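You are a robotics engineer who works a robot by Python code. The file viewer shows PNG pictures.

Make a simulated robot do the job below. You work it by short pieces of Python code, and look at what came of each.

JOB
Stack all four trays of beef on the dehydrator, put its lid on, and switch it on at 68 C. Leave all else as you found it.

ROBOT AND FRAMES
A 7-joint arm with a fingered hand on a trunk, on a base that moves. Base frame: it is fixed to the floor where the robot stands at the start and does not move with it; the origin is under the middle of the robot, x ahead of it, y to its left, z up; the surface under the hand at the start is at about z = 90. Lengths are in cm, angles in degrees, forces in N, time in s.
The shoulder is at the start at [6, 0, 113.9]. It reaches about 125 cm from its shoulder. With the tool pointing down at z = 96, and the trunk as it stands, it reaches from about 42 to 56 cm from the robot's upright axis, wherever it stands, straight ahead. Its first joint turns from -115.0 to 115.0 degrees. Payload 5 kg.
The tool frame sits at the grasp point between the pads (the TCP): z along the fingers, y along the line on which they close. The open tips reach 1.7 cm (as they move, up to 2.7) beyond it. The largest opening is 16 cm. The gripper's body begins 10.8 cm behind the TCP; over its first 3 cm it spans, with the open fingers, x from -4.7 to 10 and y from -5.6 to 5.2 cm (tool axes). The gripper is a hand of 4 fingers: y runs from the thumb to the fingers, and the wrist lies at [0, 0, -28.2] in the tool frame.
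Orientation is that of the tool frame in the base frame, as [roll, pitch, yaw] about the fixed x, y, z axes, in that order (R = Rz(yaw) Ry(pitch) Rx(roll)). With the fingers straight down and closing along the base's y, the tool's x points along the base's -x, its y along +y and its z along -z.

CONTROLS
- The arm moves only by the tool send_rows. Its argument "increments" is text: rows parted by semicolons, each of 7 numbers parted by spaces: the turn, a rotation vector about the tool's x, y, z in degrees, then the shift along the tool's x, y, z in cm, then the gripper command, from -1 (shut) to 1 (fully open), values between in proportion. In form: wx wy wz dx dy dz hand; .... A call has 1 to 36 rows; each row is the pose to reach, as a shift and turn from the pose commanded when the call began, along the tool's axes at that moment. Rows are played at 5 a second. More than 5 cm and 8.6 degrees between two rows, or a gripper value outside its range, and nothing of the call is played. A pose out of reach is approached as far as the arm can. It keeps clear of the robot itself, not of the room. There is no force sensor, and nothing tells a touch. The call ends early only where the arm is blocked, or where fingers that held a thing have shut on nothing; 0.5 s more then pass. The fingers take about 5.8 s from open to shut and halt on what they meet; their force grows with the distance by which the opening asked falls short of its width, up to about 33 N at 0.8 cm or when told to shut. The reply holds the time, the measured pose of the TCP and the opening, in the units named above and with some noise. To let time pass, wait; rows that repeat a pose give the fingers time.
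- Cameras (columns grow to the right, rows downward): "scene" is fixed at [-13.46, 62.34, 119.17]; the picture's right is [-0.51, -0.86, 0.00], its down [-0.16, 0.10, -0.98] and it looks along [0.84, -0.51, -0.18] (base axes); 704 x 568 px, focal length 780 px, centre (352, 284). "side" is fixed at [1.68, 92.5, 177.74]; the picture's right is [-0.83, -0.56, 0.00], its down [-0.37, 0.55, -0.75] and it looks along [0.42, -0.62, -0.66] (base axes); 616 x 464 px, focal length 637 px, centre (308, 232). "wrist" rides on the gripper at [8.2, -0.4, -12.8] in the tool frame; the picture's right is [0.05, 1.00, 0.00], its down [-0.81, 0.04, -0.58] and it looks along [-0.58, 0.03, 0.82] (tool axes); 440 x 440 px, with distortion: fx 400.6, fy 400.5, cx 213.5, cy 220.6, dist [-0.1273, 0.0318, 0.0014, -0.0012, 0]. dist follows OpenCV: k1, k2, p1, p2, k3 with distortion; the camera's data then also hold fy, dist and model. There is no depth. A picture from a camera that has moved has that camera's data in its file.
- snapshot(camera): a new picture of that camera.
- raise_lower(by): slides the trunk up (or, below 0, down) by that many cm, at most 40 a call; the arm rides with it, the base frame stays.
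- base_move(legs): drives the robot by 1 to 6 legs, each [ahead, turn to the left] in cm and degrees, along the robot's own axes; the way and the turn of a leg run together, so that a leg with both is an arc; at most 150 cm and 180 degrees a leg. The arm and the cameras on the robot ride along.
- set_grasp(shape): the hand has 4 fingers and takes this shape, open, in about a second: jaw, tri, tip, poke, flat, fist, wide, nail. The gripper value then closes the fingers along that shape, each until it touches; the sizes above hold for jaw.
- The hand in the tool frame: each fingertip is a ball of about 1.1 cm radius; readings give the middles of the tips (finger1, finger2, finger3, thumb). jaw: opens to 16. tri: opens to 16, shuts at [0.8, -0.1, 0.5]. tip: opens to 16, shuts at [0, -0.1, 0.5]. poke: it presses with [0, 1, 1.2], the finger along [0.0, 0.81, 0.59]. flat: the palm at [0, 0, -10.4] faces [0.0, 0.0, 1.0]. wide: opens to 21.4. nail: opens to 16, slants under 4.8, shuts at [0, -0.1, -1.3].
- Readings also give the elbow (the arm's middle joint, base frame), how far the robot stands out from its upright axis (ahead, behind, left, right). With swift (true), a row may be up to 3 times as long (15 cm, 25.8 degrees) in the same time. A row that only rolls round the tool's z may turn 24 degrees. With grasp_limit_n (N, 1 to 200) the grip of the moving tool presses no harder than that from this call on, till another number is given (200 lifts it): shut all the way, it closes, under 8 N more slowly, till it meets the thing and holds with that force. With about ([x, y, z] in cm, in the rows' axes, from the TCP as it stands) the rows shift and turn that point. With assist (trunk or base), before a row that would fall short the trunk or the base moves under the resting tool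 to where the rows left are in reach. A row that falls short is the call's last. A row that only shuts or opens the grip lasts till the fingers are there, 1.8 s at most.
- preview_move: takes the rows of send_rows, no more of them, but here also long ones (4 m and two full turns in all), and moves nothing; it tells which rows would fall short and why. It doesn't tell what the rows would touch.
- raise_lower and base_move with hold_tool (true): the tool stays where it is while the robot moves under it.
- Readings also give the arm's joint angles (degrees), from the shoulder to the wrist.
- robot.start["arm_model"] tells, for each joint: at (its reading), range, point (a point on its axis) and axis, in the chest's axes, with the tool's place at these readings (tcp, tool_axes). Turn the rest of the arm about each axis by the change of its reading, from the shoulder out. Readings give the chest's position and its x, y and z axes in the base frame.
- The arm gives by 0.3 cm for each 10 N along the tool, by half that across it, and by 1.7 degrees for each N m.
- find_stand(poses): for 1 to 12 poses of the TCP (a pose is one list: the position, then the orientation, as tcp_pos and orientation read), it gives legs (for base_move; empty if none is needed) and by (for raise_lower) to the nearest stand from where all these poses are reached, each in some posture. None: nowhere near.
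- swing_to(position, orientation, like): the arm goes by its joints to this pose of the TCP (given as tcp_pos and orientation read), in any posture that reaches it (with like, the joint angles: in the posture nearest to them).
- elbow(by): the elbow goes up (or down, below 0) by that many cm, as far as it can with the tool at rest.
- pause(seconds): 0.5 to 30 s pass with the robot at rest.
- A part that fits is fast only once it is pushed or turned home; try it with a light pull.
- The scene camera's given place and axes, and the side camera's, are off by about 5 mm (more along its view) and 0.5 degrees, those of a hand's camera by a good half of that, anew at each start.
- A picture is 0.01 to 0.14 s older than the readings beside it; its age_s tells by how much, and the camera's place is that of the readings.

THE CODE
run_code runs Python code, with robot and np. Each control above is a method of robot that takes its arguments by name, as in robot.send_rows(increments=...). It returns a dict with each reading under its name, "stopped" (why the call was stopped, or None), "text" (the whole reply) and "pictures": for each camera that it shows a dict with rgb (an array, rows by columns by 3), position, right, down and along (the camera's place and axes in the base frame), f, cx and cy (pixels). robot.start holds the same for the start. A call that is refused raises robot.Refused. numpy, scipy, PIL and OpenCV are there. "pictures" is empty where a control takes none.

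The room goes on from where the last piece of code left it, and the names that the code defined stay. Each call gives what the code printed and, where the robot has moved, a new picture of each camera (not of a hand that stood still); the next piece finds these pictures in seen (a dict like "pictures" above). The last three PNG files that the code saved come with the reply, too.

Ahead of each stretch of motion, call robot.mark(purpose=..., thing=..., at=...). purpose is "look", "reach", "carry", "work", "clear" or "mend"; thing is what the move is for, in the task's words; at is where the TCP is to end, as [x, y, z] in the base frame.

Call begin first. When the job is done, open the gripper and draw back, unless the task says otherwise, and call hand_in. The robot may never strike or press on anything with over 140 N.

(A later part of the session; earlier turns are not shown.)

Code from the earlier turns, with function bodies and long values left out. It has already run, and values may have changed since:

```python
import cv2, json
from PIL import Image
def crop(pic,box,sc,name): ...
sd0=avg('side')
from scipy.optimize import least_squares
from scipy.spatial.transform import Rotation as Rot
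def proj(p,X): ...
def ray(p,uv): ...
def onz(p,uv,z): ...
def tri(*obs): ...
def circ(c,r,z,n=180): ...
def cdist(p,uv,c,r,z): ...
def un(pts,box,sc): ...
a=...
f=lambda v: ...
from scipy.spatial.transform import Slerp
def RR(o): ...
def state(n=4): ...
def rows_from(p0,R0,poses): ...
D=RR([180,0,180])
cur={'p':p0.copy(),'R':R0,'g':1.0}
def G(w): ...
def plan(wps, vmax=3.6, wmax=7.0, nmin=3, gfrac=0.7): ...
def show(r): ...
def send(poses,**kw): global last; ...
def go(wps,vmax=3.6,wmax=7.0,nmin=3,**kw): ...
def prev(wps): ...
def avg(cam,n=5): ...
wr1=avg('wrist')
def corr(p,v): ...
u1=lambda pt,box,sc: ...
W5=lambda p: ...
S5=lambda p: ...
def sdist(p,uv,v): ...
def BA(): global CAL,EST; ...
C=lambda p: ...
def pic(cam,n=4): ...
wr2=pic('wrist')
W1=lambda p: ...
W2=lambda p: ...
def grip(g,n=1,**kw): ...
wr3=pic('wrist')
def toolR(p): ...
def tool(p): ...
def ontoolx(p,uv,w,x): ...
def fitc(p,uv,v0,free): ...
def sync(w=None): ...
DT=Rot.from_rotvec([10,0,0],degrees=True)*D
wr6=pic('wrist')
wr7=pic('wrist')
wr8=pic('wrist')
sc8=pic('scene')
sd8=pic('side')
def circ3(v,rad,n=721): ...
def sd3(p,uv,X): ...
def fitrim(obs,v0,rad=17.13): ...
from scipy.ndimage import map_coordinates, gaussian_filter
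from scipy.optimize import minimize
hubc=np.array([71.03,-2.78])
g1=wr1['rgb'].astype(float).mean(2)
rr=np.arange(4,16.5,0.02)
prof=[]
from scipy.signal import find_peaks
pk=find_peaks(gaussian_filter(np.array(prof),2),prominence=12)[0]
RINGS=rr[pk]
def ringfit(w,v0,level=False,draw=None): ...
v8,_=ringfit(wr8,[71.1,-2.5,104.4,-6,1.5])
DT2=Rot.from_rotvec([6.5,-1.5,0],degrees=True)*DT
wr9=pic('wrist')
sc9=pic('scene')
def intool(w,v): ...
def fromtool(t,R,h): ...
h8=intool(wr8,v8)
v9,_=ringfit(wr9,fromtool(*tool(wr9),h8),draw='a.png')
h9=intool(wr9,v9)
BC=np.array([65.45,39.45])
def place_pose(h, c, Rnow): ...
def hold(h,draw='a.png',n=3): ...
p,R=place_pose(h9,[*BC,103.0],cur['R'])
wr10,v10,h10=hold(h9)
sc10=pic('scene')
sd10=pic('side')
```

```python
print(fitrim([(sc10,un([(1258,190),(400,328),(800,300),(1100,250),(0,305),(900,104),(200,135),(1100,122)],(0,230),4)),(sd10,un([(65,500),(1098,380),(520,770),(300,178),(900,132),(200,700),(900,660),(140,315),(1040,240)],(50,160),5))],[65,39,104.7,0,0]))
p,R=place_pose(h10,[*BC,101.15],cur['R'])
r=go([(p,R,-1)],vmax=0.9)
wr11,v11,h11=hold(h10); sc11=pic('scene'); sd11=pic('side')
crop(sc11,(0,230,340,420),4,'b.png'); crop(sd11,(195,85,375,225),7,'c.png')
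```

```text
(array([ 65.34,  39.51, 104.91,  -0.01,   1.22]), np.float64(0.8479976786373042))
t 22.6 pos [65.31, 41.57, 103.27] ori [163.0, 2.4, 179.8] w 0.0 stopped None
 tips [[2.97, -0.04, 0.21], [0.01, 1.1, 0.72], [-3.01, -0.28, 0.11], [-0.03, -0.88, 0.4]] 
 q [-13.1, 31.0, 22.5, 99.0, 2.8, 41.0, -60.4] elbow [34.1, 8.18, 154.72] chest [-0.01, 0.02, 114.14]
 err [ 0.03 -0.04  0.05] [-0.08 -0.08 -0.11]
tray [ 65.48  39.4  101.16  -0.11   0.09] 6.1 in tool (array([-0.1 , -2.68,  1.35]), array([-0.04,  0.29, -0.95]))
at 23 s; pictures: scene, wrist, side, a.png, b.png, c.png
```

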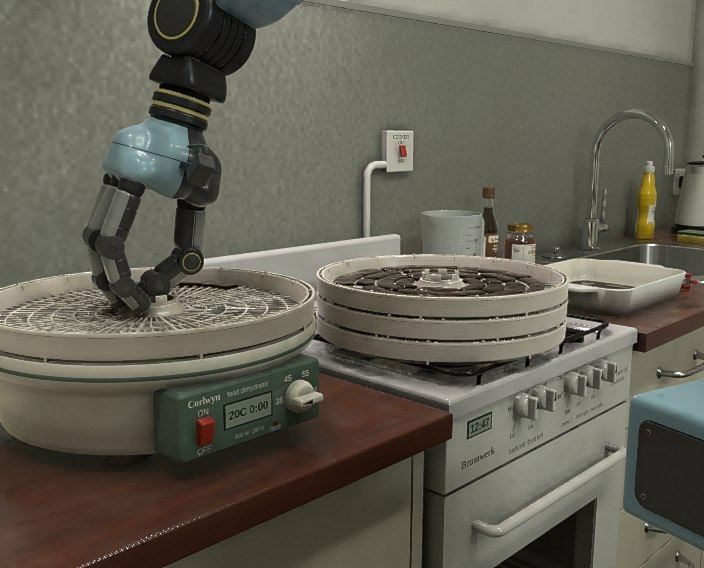

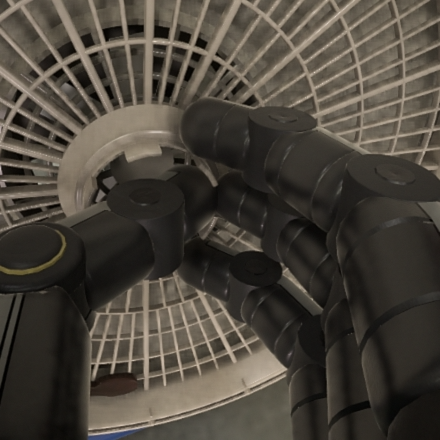

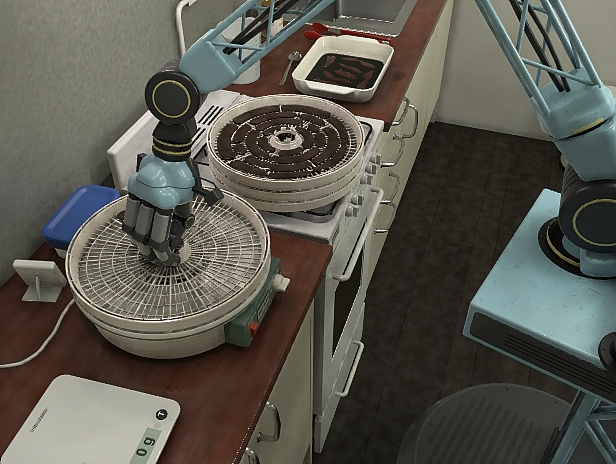

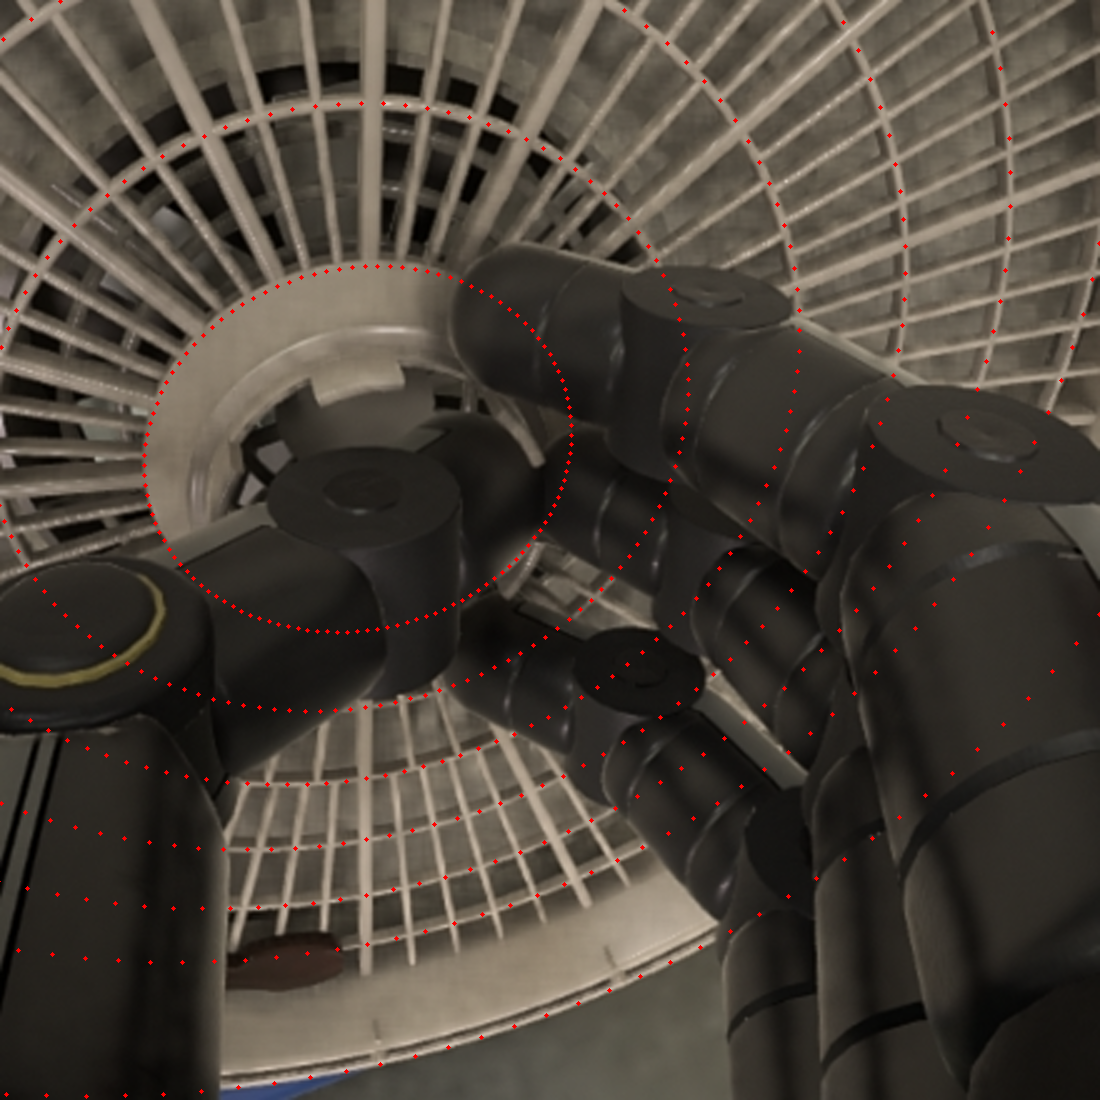

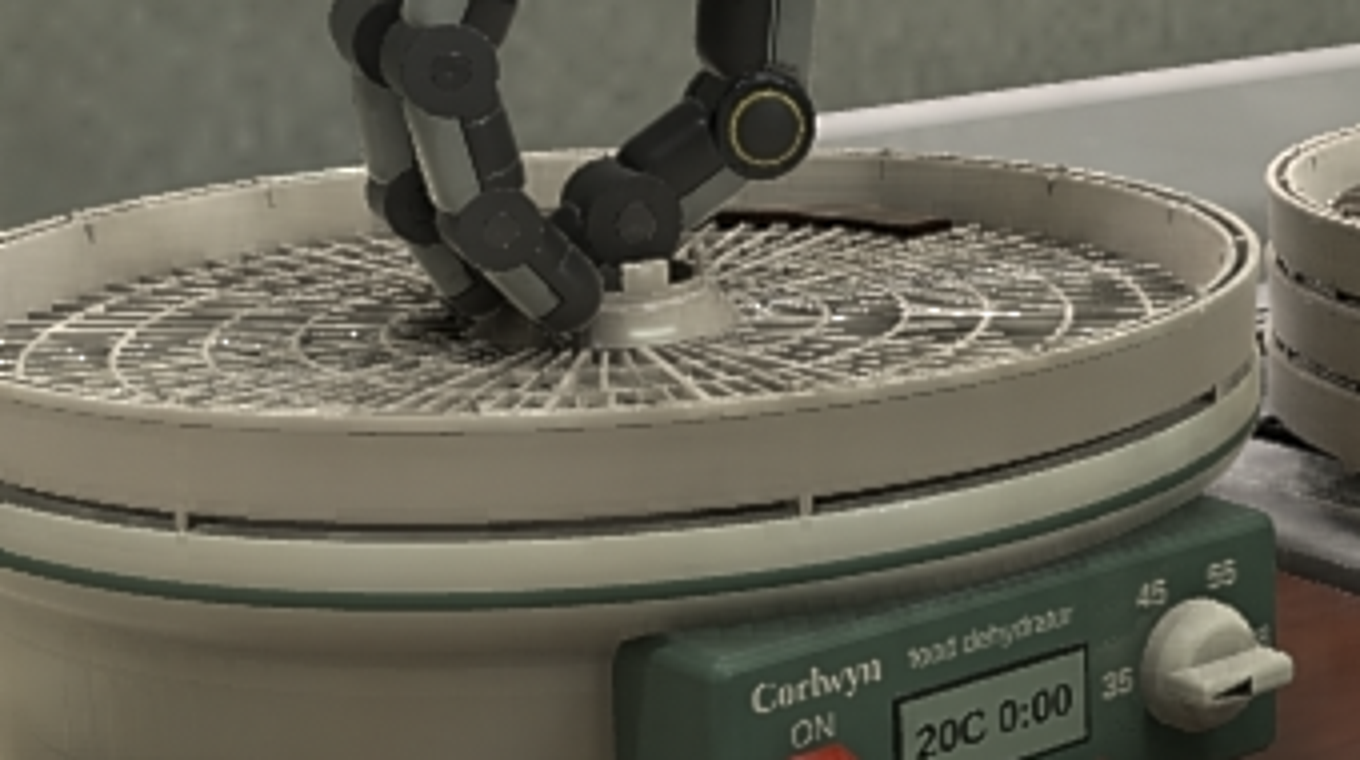

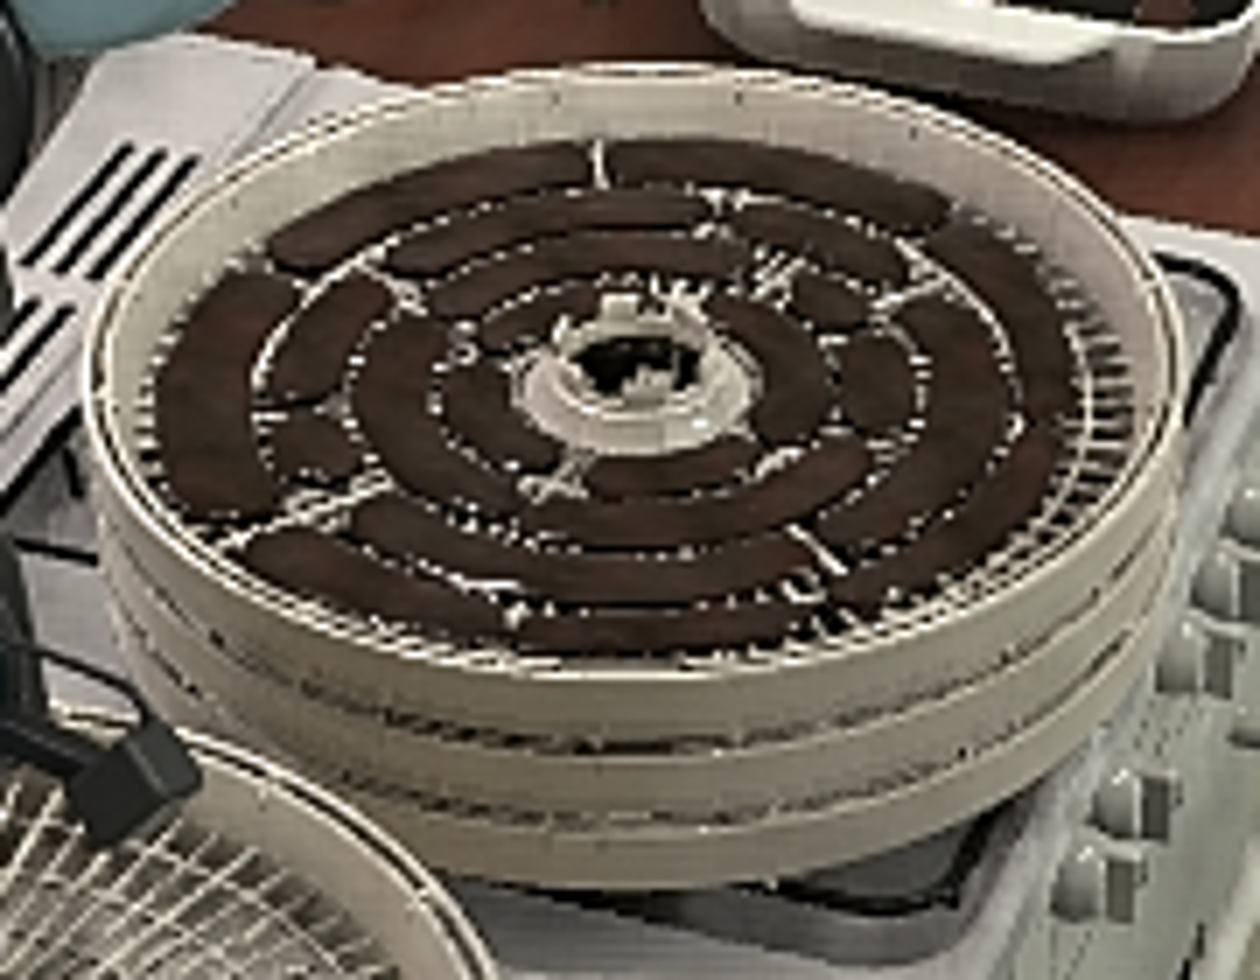

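```python
DG=Rot.from_rotvec([17,0,0],degrees=True)*D
GO=G(1.3)
def release_rows():
    p,R=cur['p'],cur['R']
    return [(p+[0,0.05,-0.08],R,GO),(p+[0,0.2,-0.08],R,GO),(p+[0,0.35,-0.05],R,GO),(p+[0,0.4,0.1],R,GO)]
def release_and(wps,**kw):
    rows=release_rows(); keep=dict(cur); cur.update(p=rows[-1][0],g=GO); rest=plan(wps,**kw); cur.update(keep); return send(rows+rest)
print(fitc(sd11,un([(85,390),(1188,370),(640,62),(640,680),(300,135),(1000,140),(250,590),(1000,600)],(195,85),7),[71,-2.8,17.13,100.73],[0,1]))
print(fitc(sd0,a,[71,-2.8,17.13,103.48],[0,1]))
robot.mark(purpose='clear',thing='first tray of beef',at=list(cur['p']+[0,0.4,4]))
r=release_and([(cur['p']+[0,0.3,4],cur['R'],GO)],vmax=2.5)
w=pic('wrist',3); v1s,_=ringfit(w,v11); print(v1s,_)
robot.mark(purpose='reach',thing='second tray of beef',at=[71.1,-0.2,100.35])
r=go([([70.3,5,107],DG,GO),([71.1,-0.15,104.2],DG,GO)],vmax=4.2)
wr12=pic('wrist'); sc12=pic('scene'); sd12=pic('side')
crop(wr12,(0,0,440,440),3,'a.png'); crop(sc12,(0,230,340,420),4,'b.png')
```

```text
(array([ 70.92,  -2.81,  17.13, 100.73]), np.float64(0.3688367757472898))
(array([ 70.98,  -2.91,  17.13, 103.48]), np.float64(0.5092247630888584))
t 25.7 pos [65.32, 41.93, 107.15] ori [163.1, 2.5, 179.6] w 1.34 stopped None
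 tips [[3.0, 1.63, 0.54], [0.03, 1.7, 0.68], [-2.97, 1.6, 0.61], [0.04, -2.0, 0.36]] 
 q [-13.1, 28.8, 23.0, 97.0, 2.9, 45.0, -59.6] elbow [32.17, 8.06, 155.88] chest [-0.01, 0.03, 114.13]
 err [ 0.04  0.02 -0.07] [-0.18 -0.17 -0.31]
[ 65.38  39.17 101.2   -0.25   0.12] 8.829601813591973
t 29.0 pos [71.18, -0.12, 104.13] ori [162.9, 0.0, -179.8] w 1.34 stopped None
 tips [[3.0, 1.63, 0.54], [0.03, 1.7, 0.68], [-2.97, 1.6, 0.61], [0.04, -2.0, 0.36]] 
 q [23.2, 28.8, 20.9, 100.8, 8.9, 53.8, -100.1] elbow [31.87, -9.47, 155.39] chest [0.01, -0.0, 114.05]
 err [ 0.08  0.03 -0.07] [0.1 0.  0.2]
at 29 s; pictures: scene, wrist, side, a.png, b.png
```

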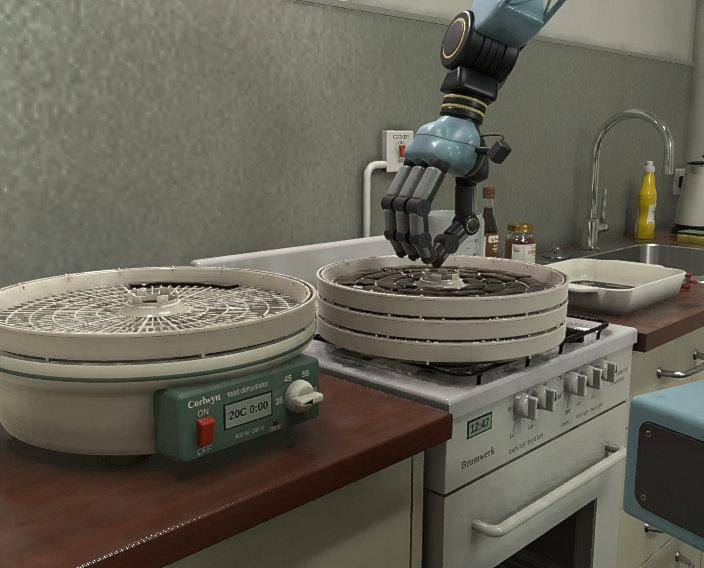

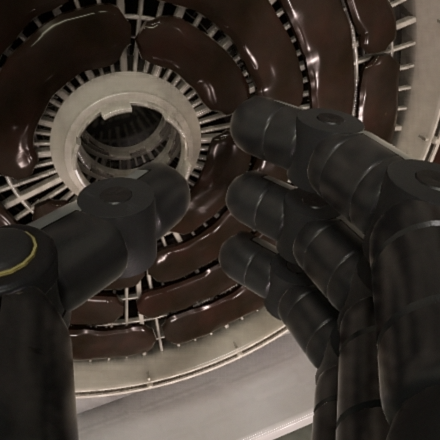

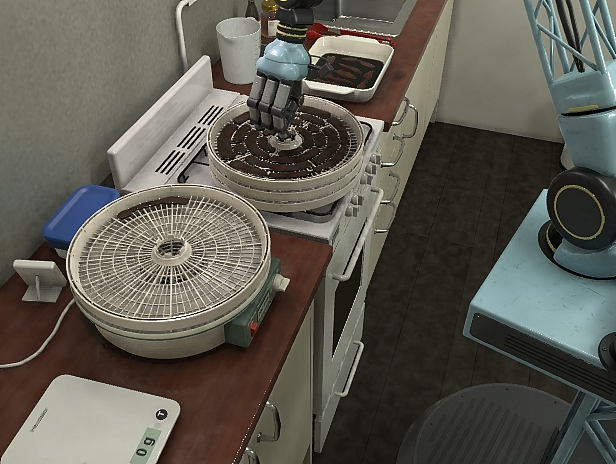

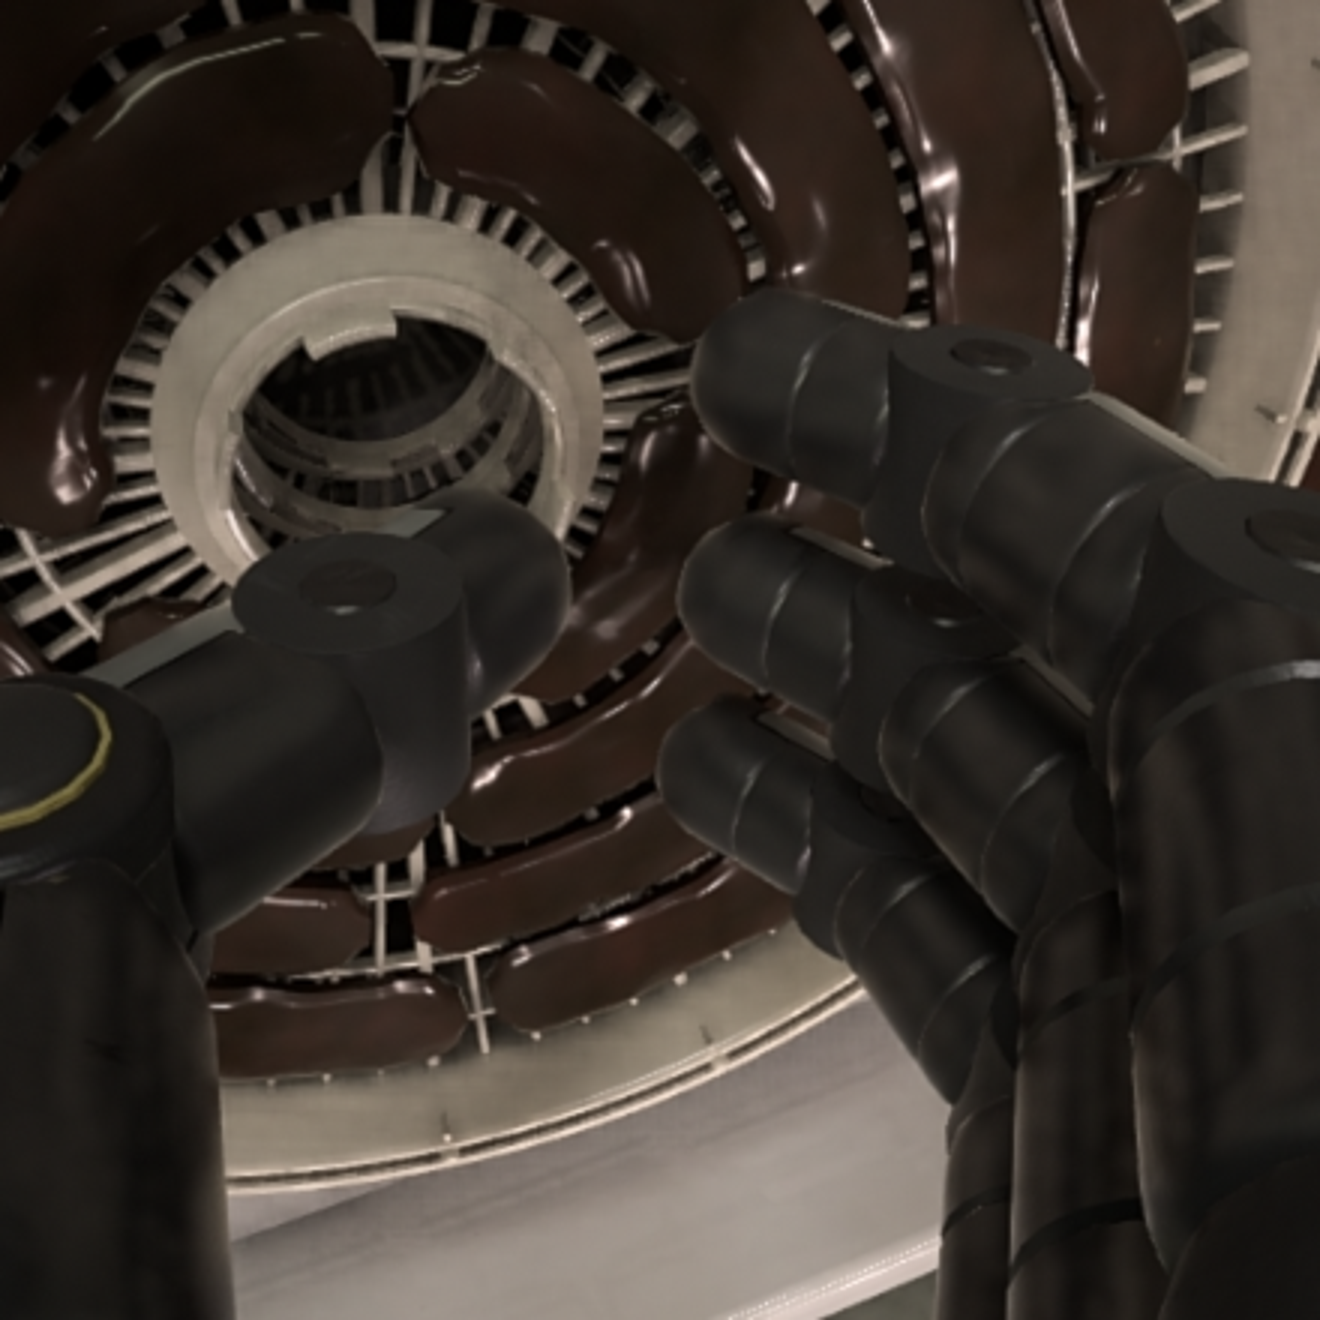

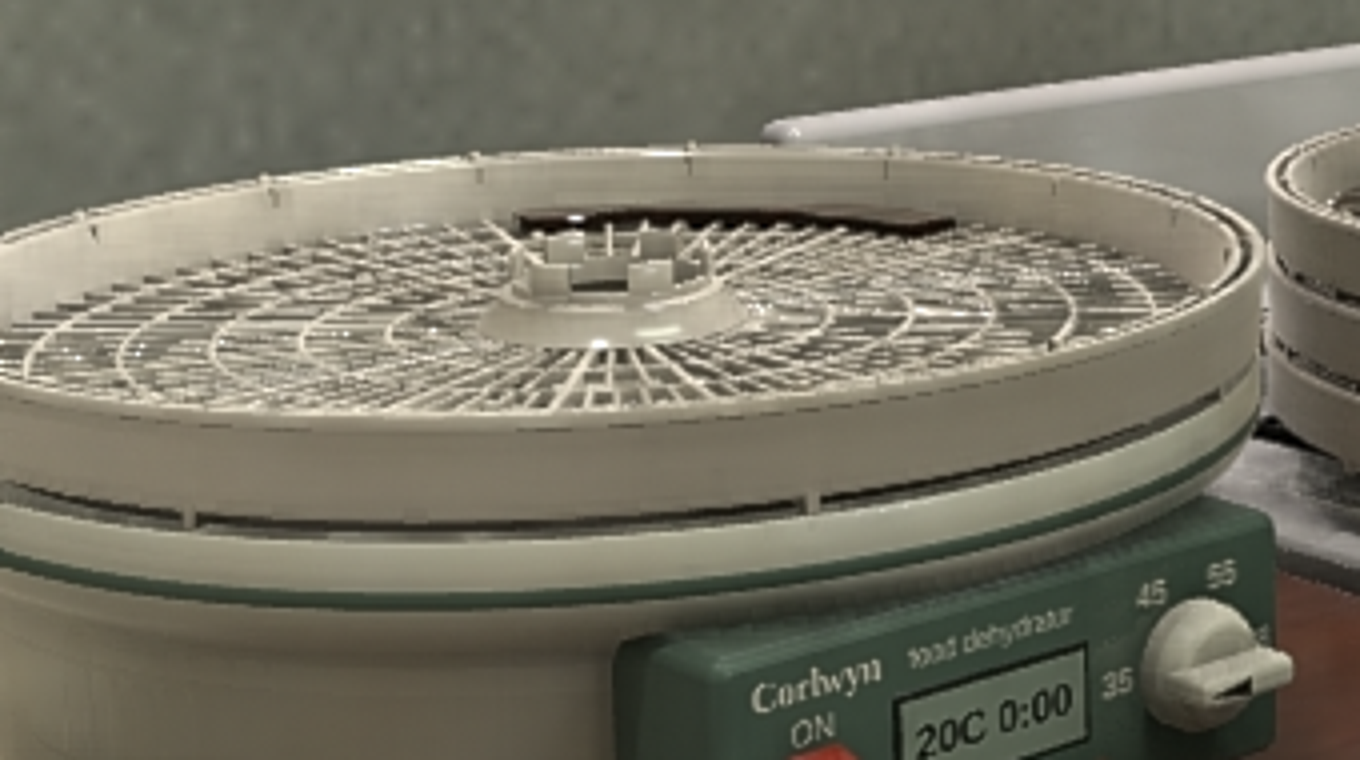

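```python
def trayfit(w,cone,rim,v0,sc=3,level=False,extra=[]):
    c=C(w); A=un(cone,(0,0),sc); B=un(rim,(0,0),sc); v0=np.array(v0,float); fr=[0,1,2] if level else [0,1,2,3,4]
    def f(x):
        v=v0.copy(); v[fr]=x; n=Rot.from_rotvec([v[3],v[4],0],degrees=True).apply([0,0,1])
        def vis(X):
            Y=X-c['position']; X=X.copy(); X[(Y@c['along'])/np.linalg.norm(Y,axis=1)<0.7]=c['position']+c['along']+c['right']*1.2; return X
        return np.concatenate([sd3(c,A,circ3(v,3.45)+0.22*n),sd3(c,B,vis(circ3(v,17.0)+1.9*n))]+[sd3(C(p),uv,circ3(v,17.13)+1.9*n) for p,uv in extra])
    q=least_squares(f,v0[fr]); v0[fr]=q.x; return v0,q.fun.std()
print(trayfit(wr2,[(388,505),(882,505),(632,288),(470,343),(800,343),(425,620)],[(140,1172),(330,1240),(600,1269),(850,1250),(1058,1197)],[71,-2.8,101.6,0,0],level=True))
c2=[(150,430),(603,420),(385,213),(215,280),(540,272),(190,545),(580,505)]; r2=[(230,1195),(450,1167),(700,1085),(860,992)]
v12,e=trayfit(wr12,c2,r2,[71,-2.8,98.85,0,0],level=True); print(v12,e)
print(fitc(wr12,un(c2,(0,0),3),[71,-2.8,3.45,99.1],[0,1]),tool(wr12)[0])
```

```text
(array([ 71.01,  -2.78, 101.71,   0.  ,   0.  ]), np.float64(1.0922608188161733))
[70.84 -2.68 98.81  0.    0.  ] 0.47403242670629064
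(array([70.81, -2.68,  3.45, 99.1 ]), np.float64(0.2997200939641883)) [ 71.15  -0.18 104.03]
at 29 s; pictures: none, as the robot has not moved
```

```python
def take(c,h=1.52):
    c=np.array(c,float)
    rows=plan([(c+[0,2.62,h],DG,GO)],vmax=1.5)
    r=send(rows)
    r=send([(c+[0,2.5,h],DG,-1),(c+[0,2.3,h],DG,-1),(c+[0,2.22,h],DG,-1),(c+[0,2.22,h],DG,-1)])
    return r
r=take([70.87,-2.66,98.92])
wr13=pic('wrist'); sc13=pic('scene')
crop(wr13,(0,0,440,440),3,'a.png'); crop(sc13,(300,190,590,380),5,'b.png')
```

```text
t 30.7 pos [70.95, 0.16, 100.74] ori [163.1, 0.0, -179.8] w 1.27 stopped None
 tips [[3.0, 1.63, 0.54], [0.03, 1.7, 0.68], [-2.97, 1.6, 0.61], [-0.03, -1.79, 0.37]] 
 q [22.9, 30.9, 20.7, 102.5, 8.4, 50.0, -100.4] elbow [33.62, -9.99, 154.63] chest [-0.04, 0.01, 114.06]
 err [0.08 0.2  0.3 ] [-0.1 -0.   0.2]
t 32.0 pos [71.12, -0.4, 100.8] ori [162.8, 0.1, -179.7] w 0.02 stopped None
 tips [[3.06, 0.63, 0.72], [-0.02, 1.31, 0.7], [-3.04, 0.71, 0.56], [0.07, -1.27, 0.36]] 
 q [23.5, 31.0, 20.9, 102.3, 8.7, 50.3, -101.1] elbow [33.29, -9.97, 154.44] chest [-0.05, 0.02, 114.05]
 err [0.25 0.04 0.36] [ 0.2 -0.1  0.3]
at 35 s; pictures: scene, wrist, side, a.png, b.png
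```

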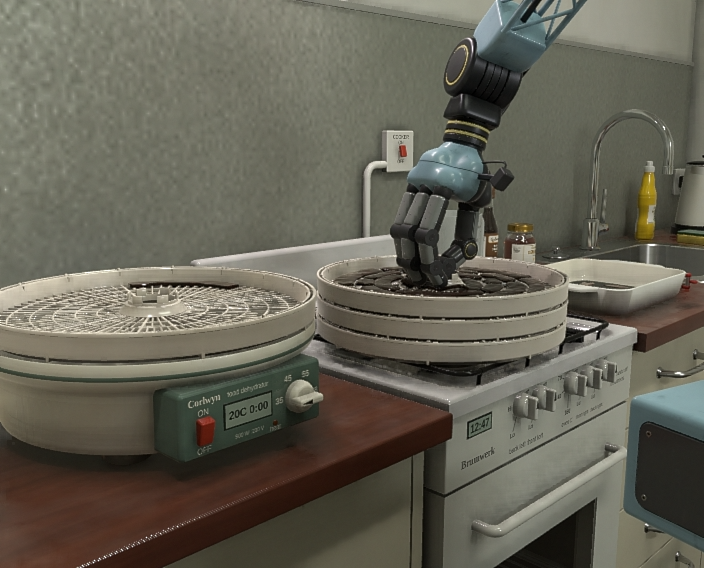

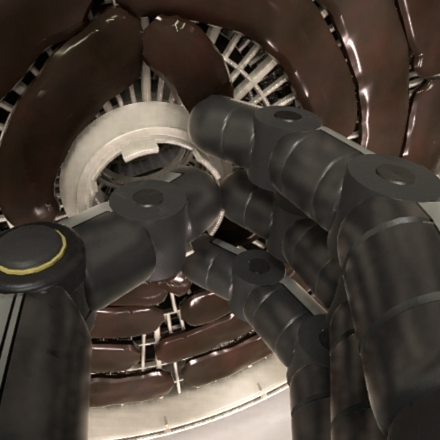

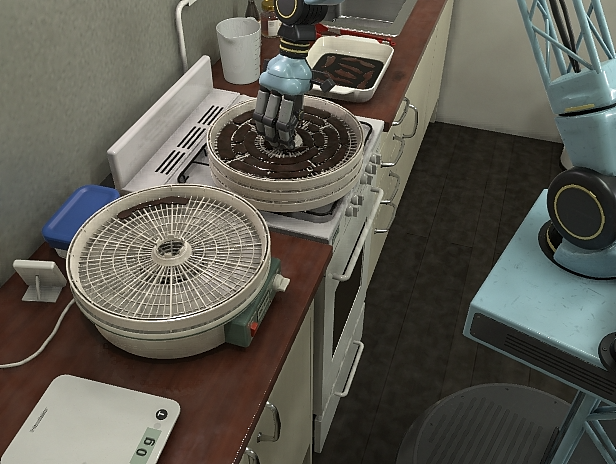

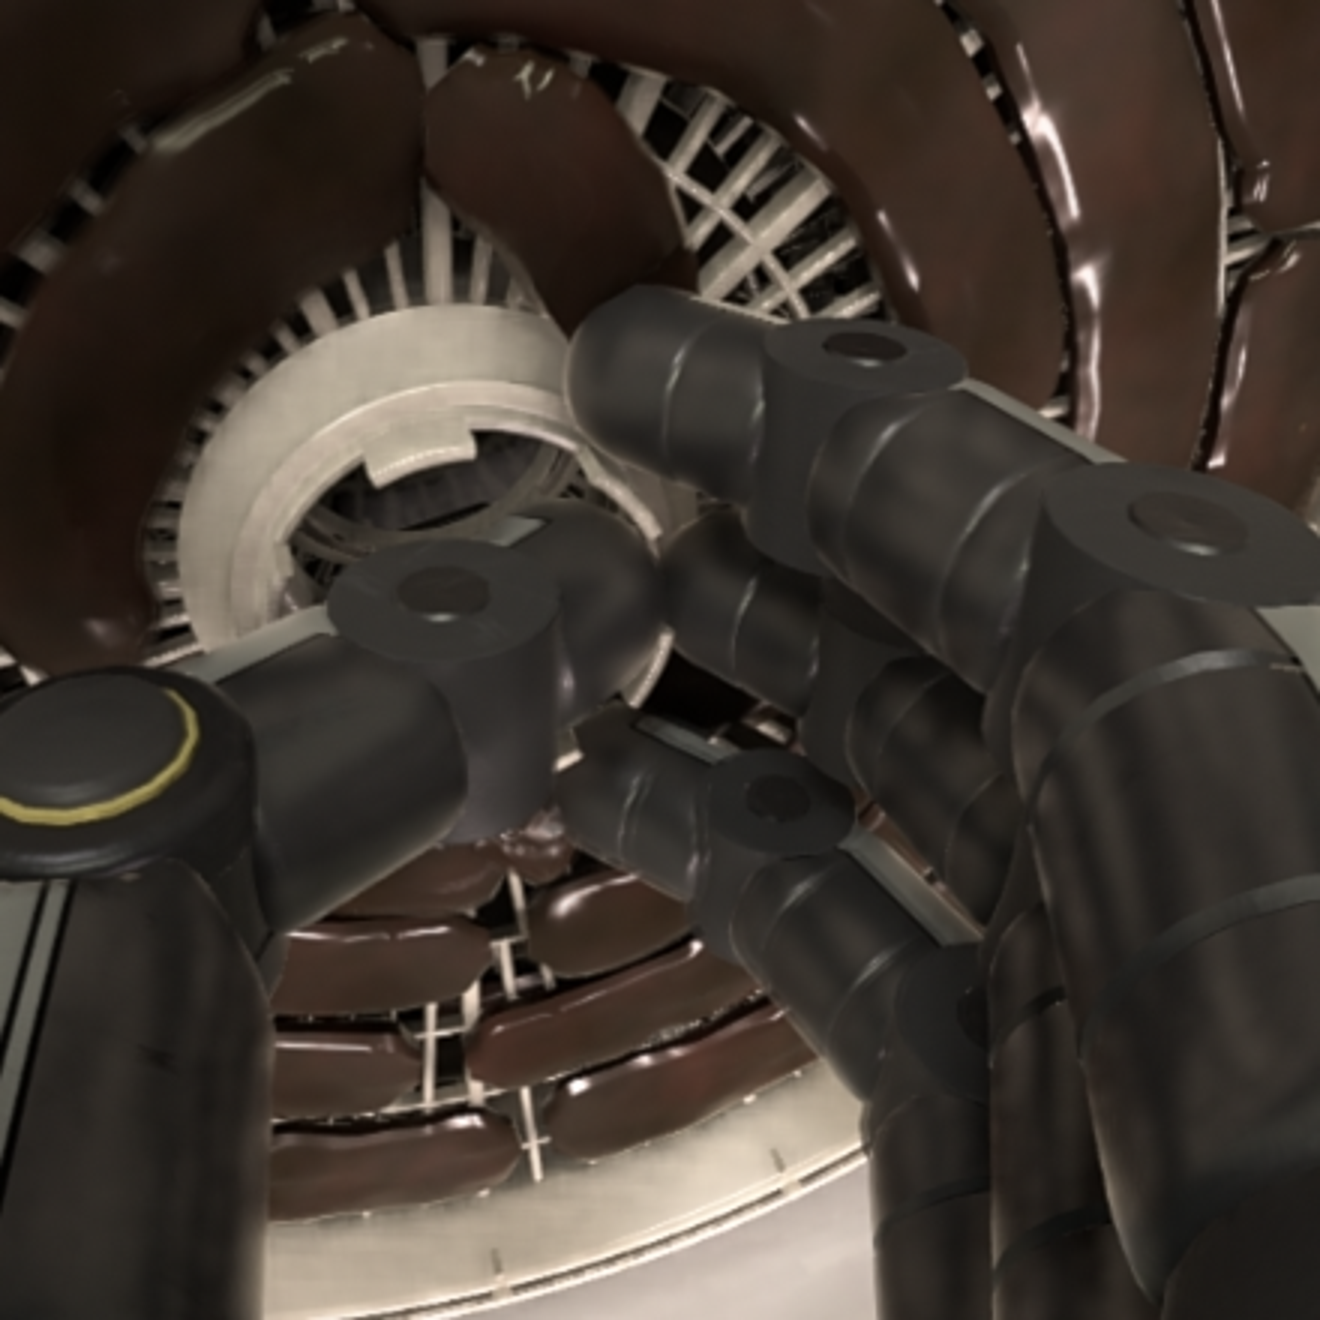

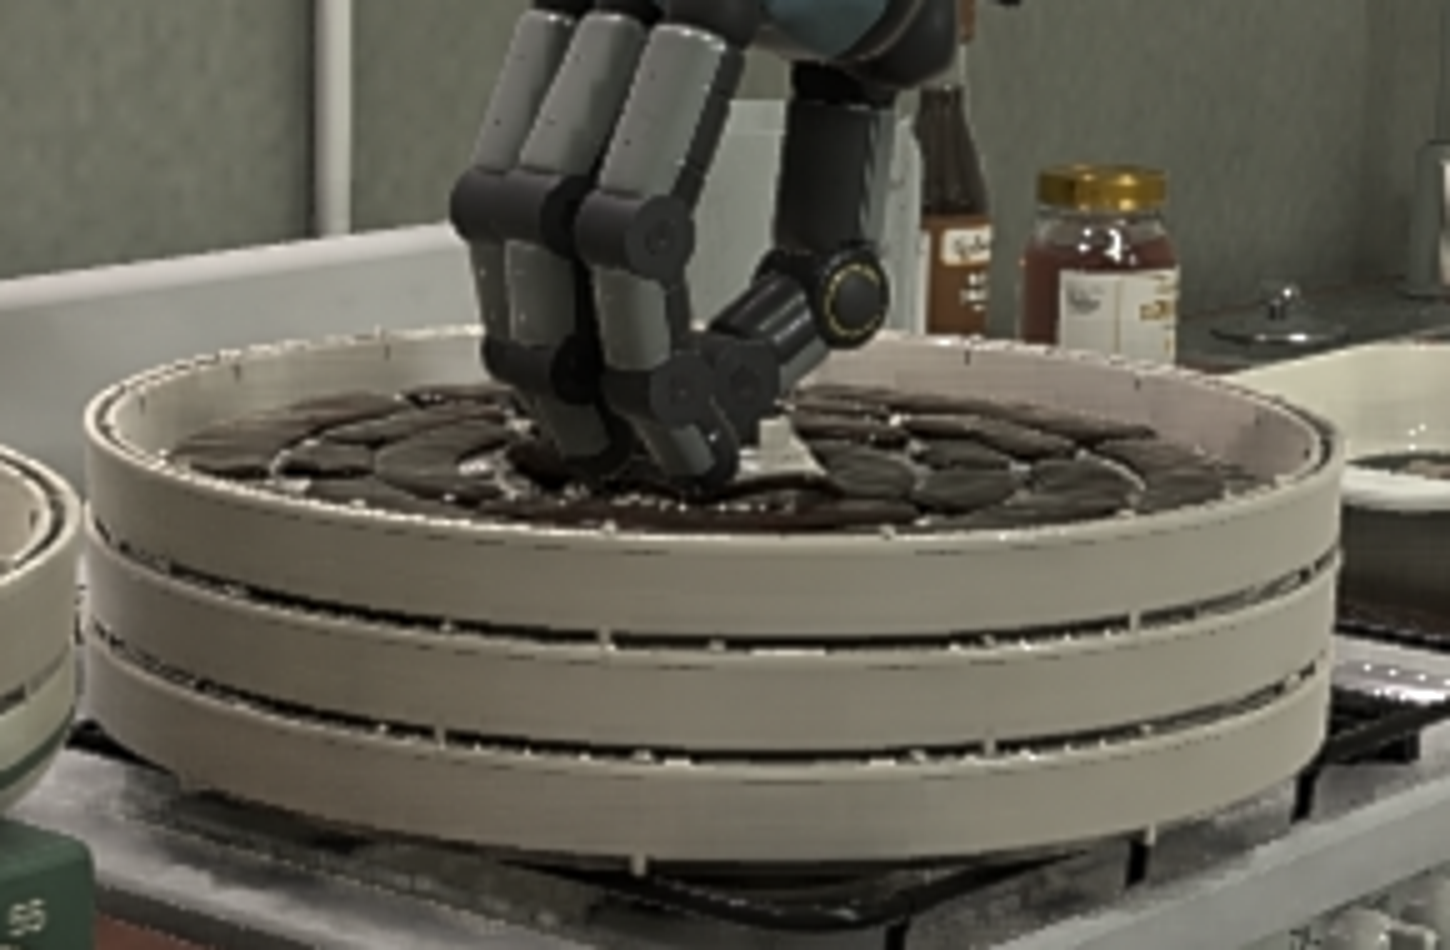

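```python
c13=[(178,560),(450,304),(230,420),(330,335),(560,325),(200,645)]; r13=[(440,1308),(600,1272),(750,1217),(868,1155)]
v13,e=trayfit(wr13,c13,r13,[71,-2.8,98.85,0,0]); h13=intool(wr13,v13); print(v13,e,h13)
robot.mark(purpose='carry',thing='second tray of beef',at=[65.4,41.6,105.9])
r=go([(cur['p']+[0,0,2.0],DG,-1)],vmax=0.7)
wr14=pic('wrist'); sc14=pic('scene')
crop(wr14,(0,0,440,440),3,'a.png'); crop(sc14,(300,190,590,380),5,'b.png')
```

```text
[70.85 -2.59 98.92  0.71  0.75] 0.7041156329404084 (array([ 0.13, -2.47,  1.07]), array([-0.01,  0.29, -0.96]))
t 37.4 pos [70.78, -0.33, 102.47] ori [162.9, 0.0, -179.8] w 0.02 stopped None
 tips [[2.95, -0.27, 0.23], [0.03, 1.63, 0.82], [-3.05, -0.23, 0.27], [-0.01, 0.31, -0.18]] 
 q [23.5, 29.7, 21.0, 101.8, 8.6, 52.0, -100.5] elbow [32.52, -9.96, 155.27] chest [-0.01, -0.0, 114.05]
 err [-0.09  0.11  0.03] [0.1 0.  0.2]
at 40 s; pictures: scene, wrist, side, a.png, b.png
```

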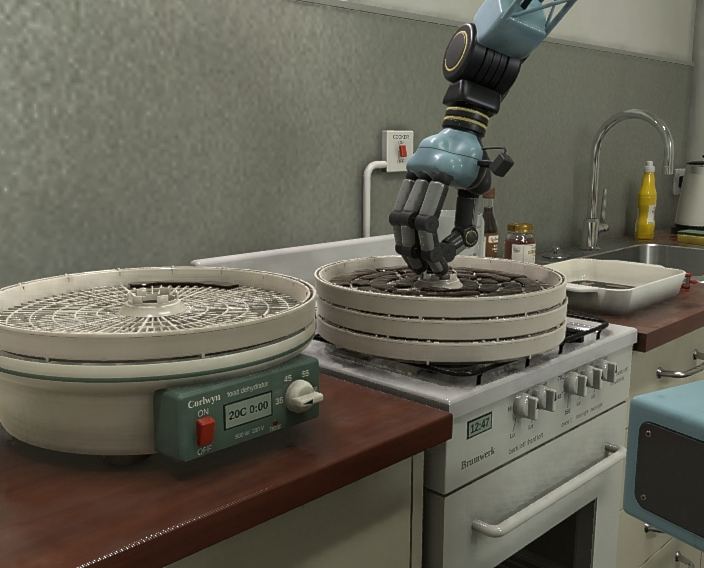

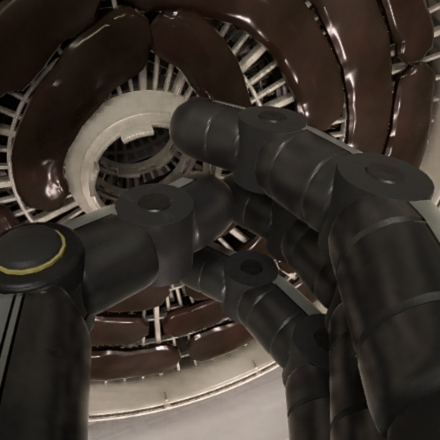

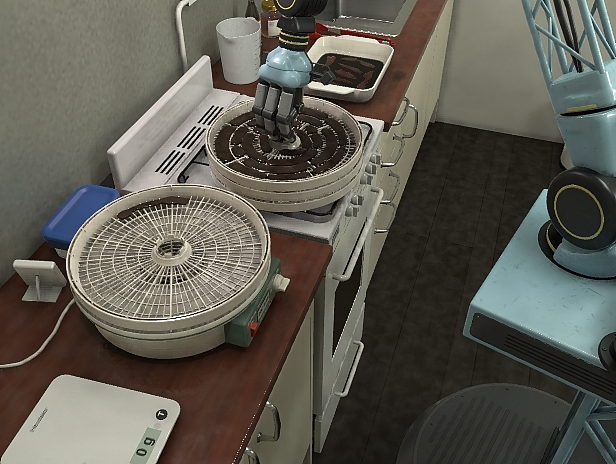

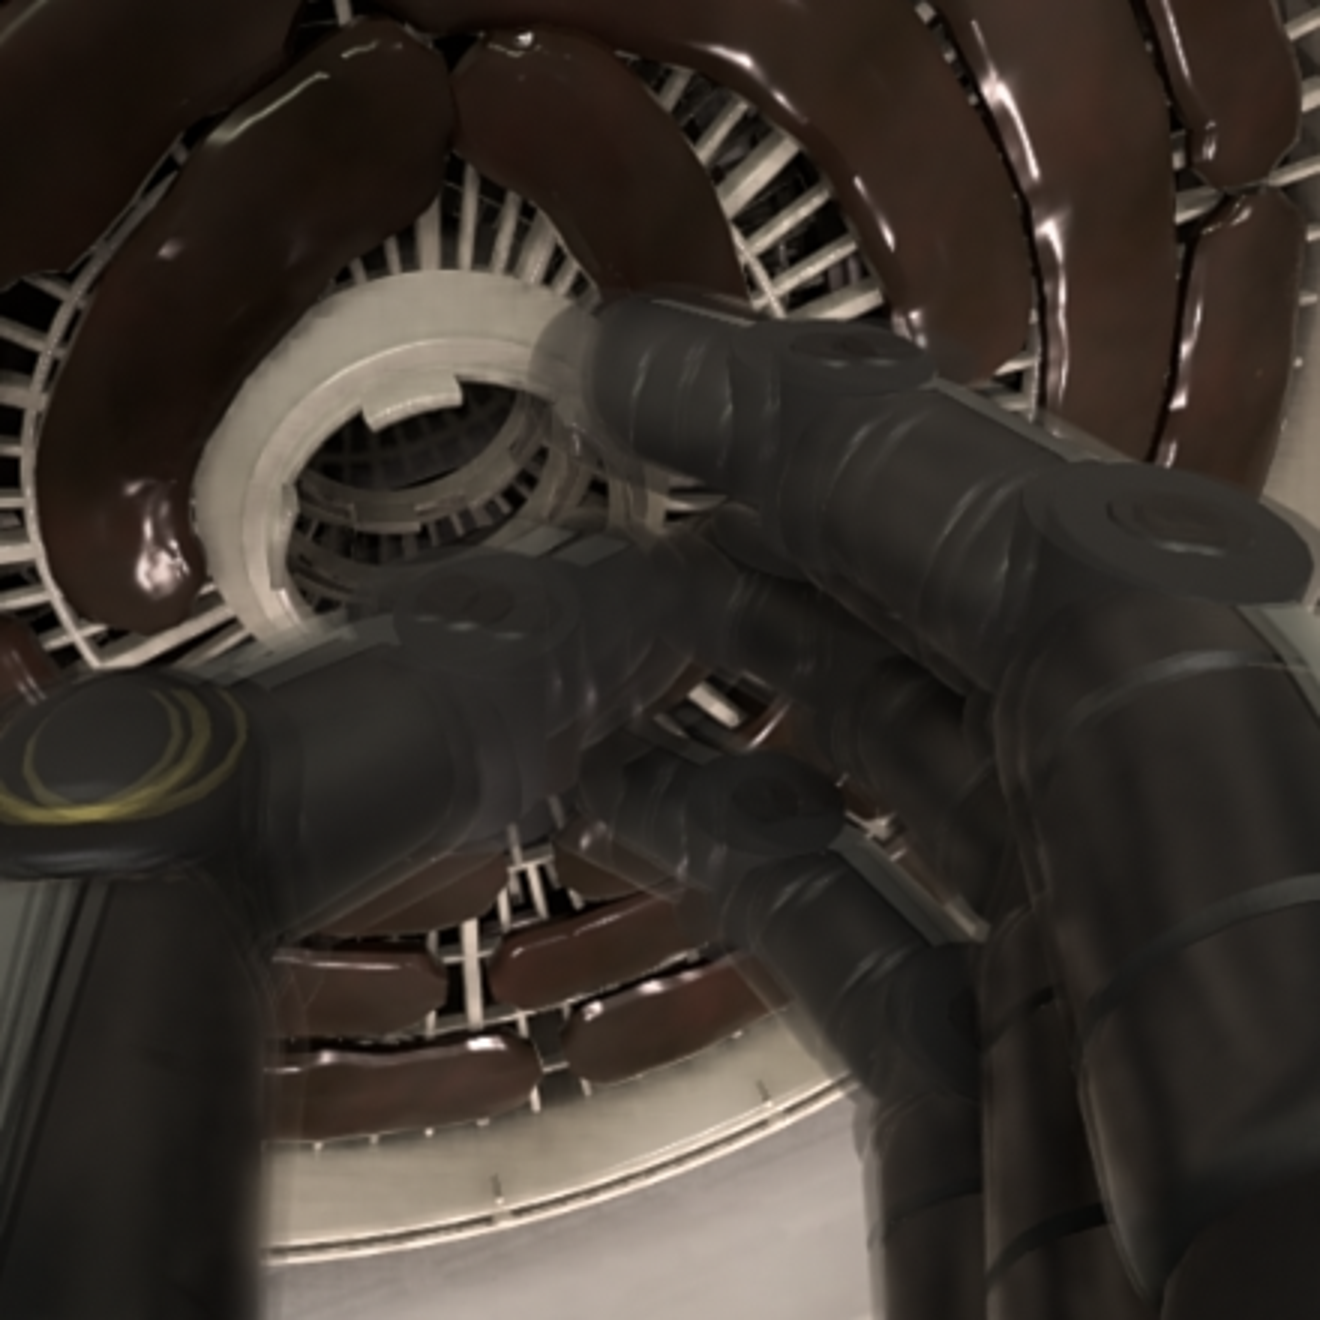

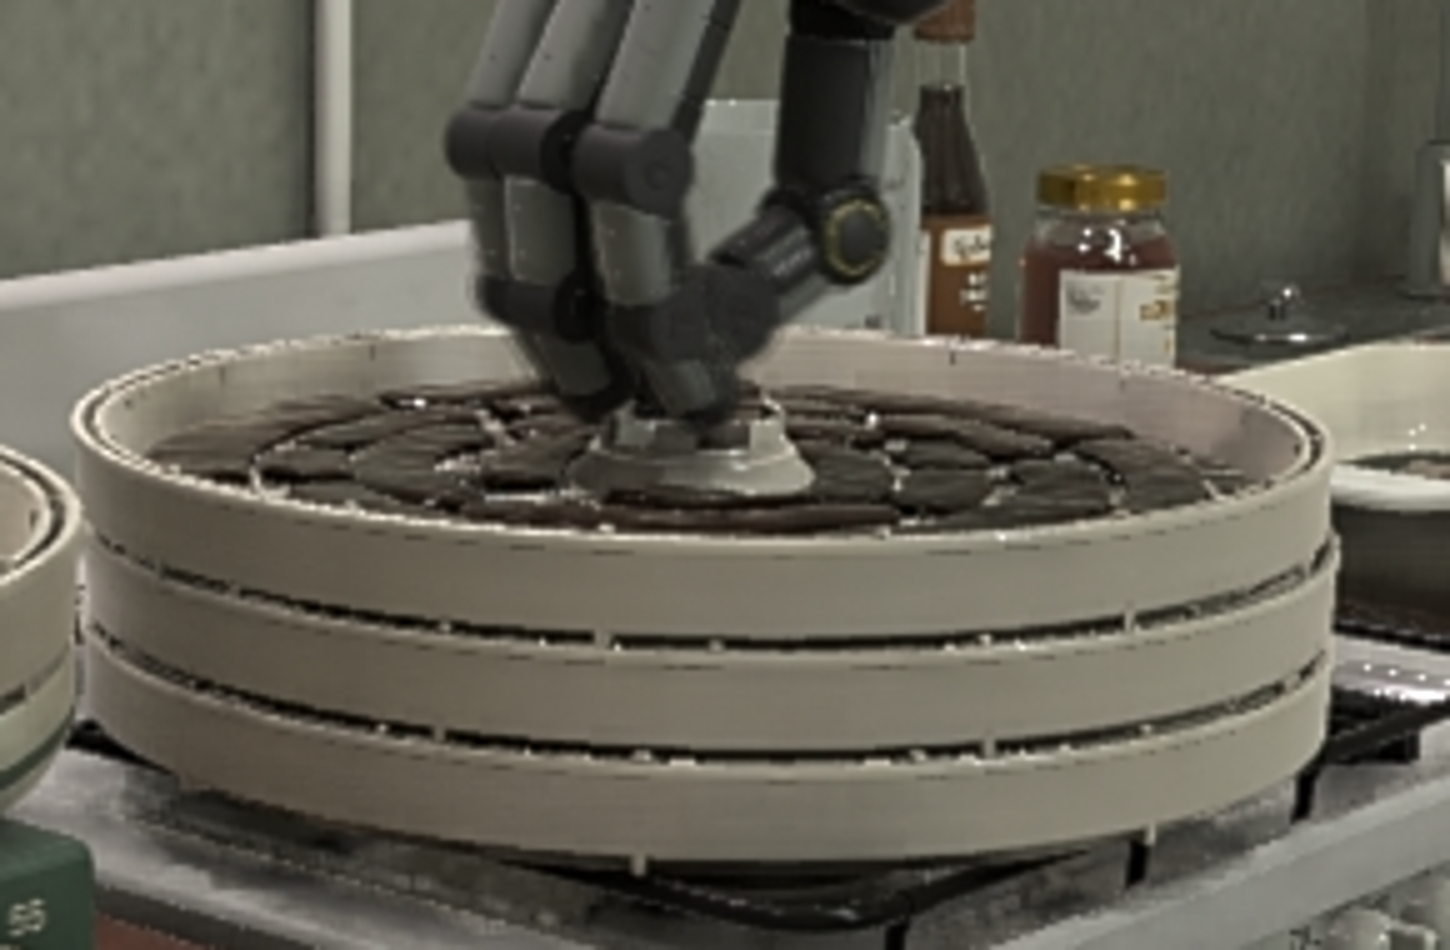

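```python
v14,e=trayfit(wr14,[(450,269),(370,280),(560,295),(207,570),(245,628)],[(270,1265),(500,1228),(700,1165),(855,1087)],[71,-2.8,98.85,0,0],level=True); print(v14,e,tool(wr14)[0])
DS=Rot.from_rotvec([2,0,0],degrees=True)*D
c=np.r_[v14[:2],98.9]
robot.mark(purpose='mend',thing='second tray of beef',at=list(c+[0,9.7,1.3]))
p0_=cur['p'].copy(); S_=Slerp([0,1],Rot.concatenate([cur['R'],DS])); rows=[]
rows.append((p0_+[0,0,0.6],cur['R'],-1)); rows.append((p0_+[0,0,1.4],cur['R'],-1))
for i in range(1,29):
    u=i/28; rows.append((np.r_[(1-u)*p0_[:2]+u*(c[:2]+[0,9.7]),104.2],S_(u),1.0))
r=send(rows)
wr15=pic('wrist'); sc15=pic('scene'); sd15=pic('side')
crop(wr15,(0,0,440,440),3,'a.png'); crop(sc15,(270,170,590,380),4,'b.png'); crop(sd15,(195,85,375,225),7,'c.png')
```

```text
[70.79 -2.29 99.01  0.    0.  ] 0.1937876896356981 [ 70.77  -0.38 102.59]
t 46.2 pos [70.85, 7.33, 104.29] ori [178.0, 0.2, -180.0] w 15.97 stopped None
 tips [[2.99, 9.19, 0.61], [-0.02, 8.96, 0.7], [-2.98, 9.09, 0.58], [-0.07, -9.24, 0.43]] 
 q [6.2, 26.7, 15.4, 101.3, -6.2, 52.5, -78.7] elbow [32.1, -1.69, 156.44] chest [-0.02, -0.0, 114.05]
 err [ 0.06 -0.08  0.09] [ 0.  -0.2  0. ]
at 46 s; pictures: scene, wrist, side, a.png, b.png, c.png
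```

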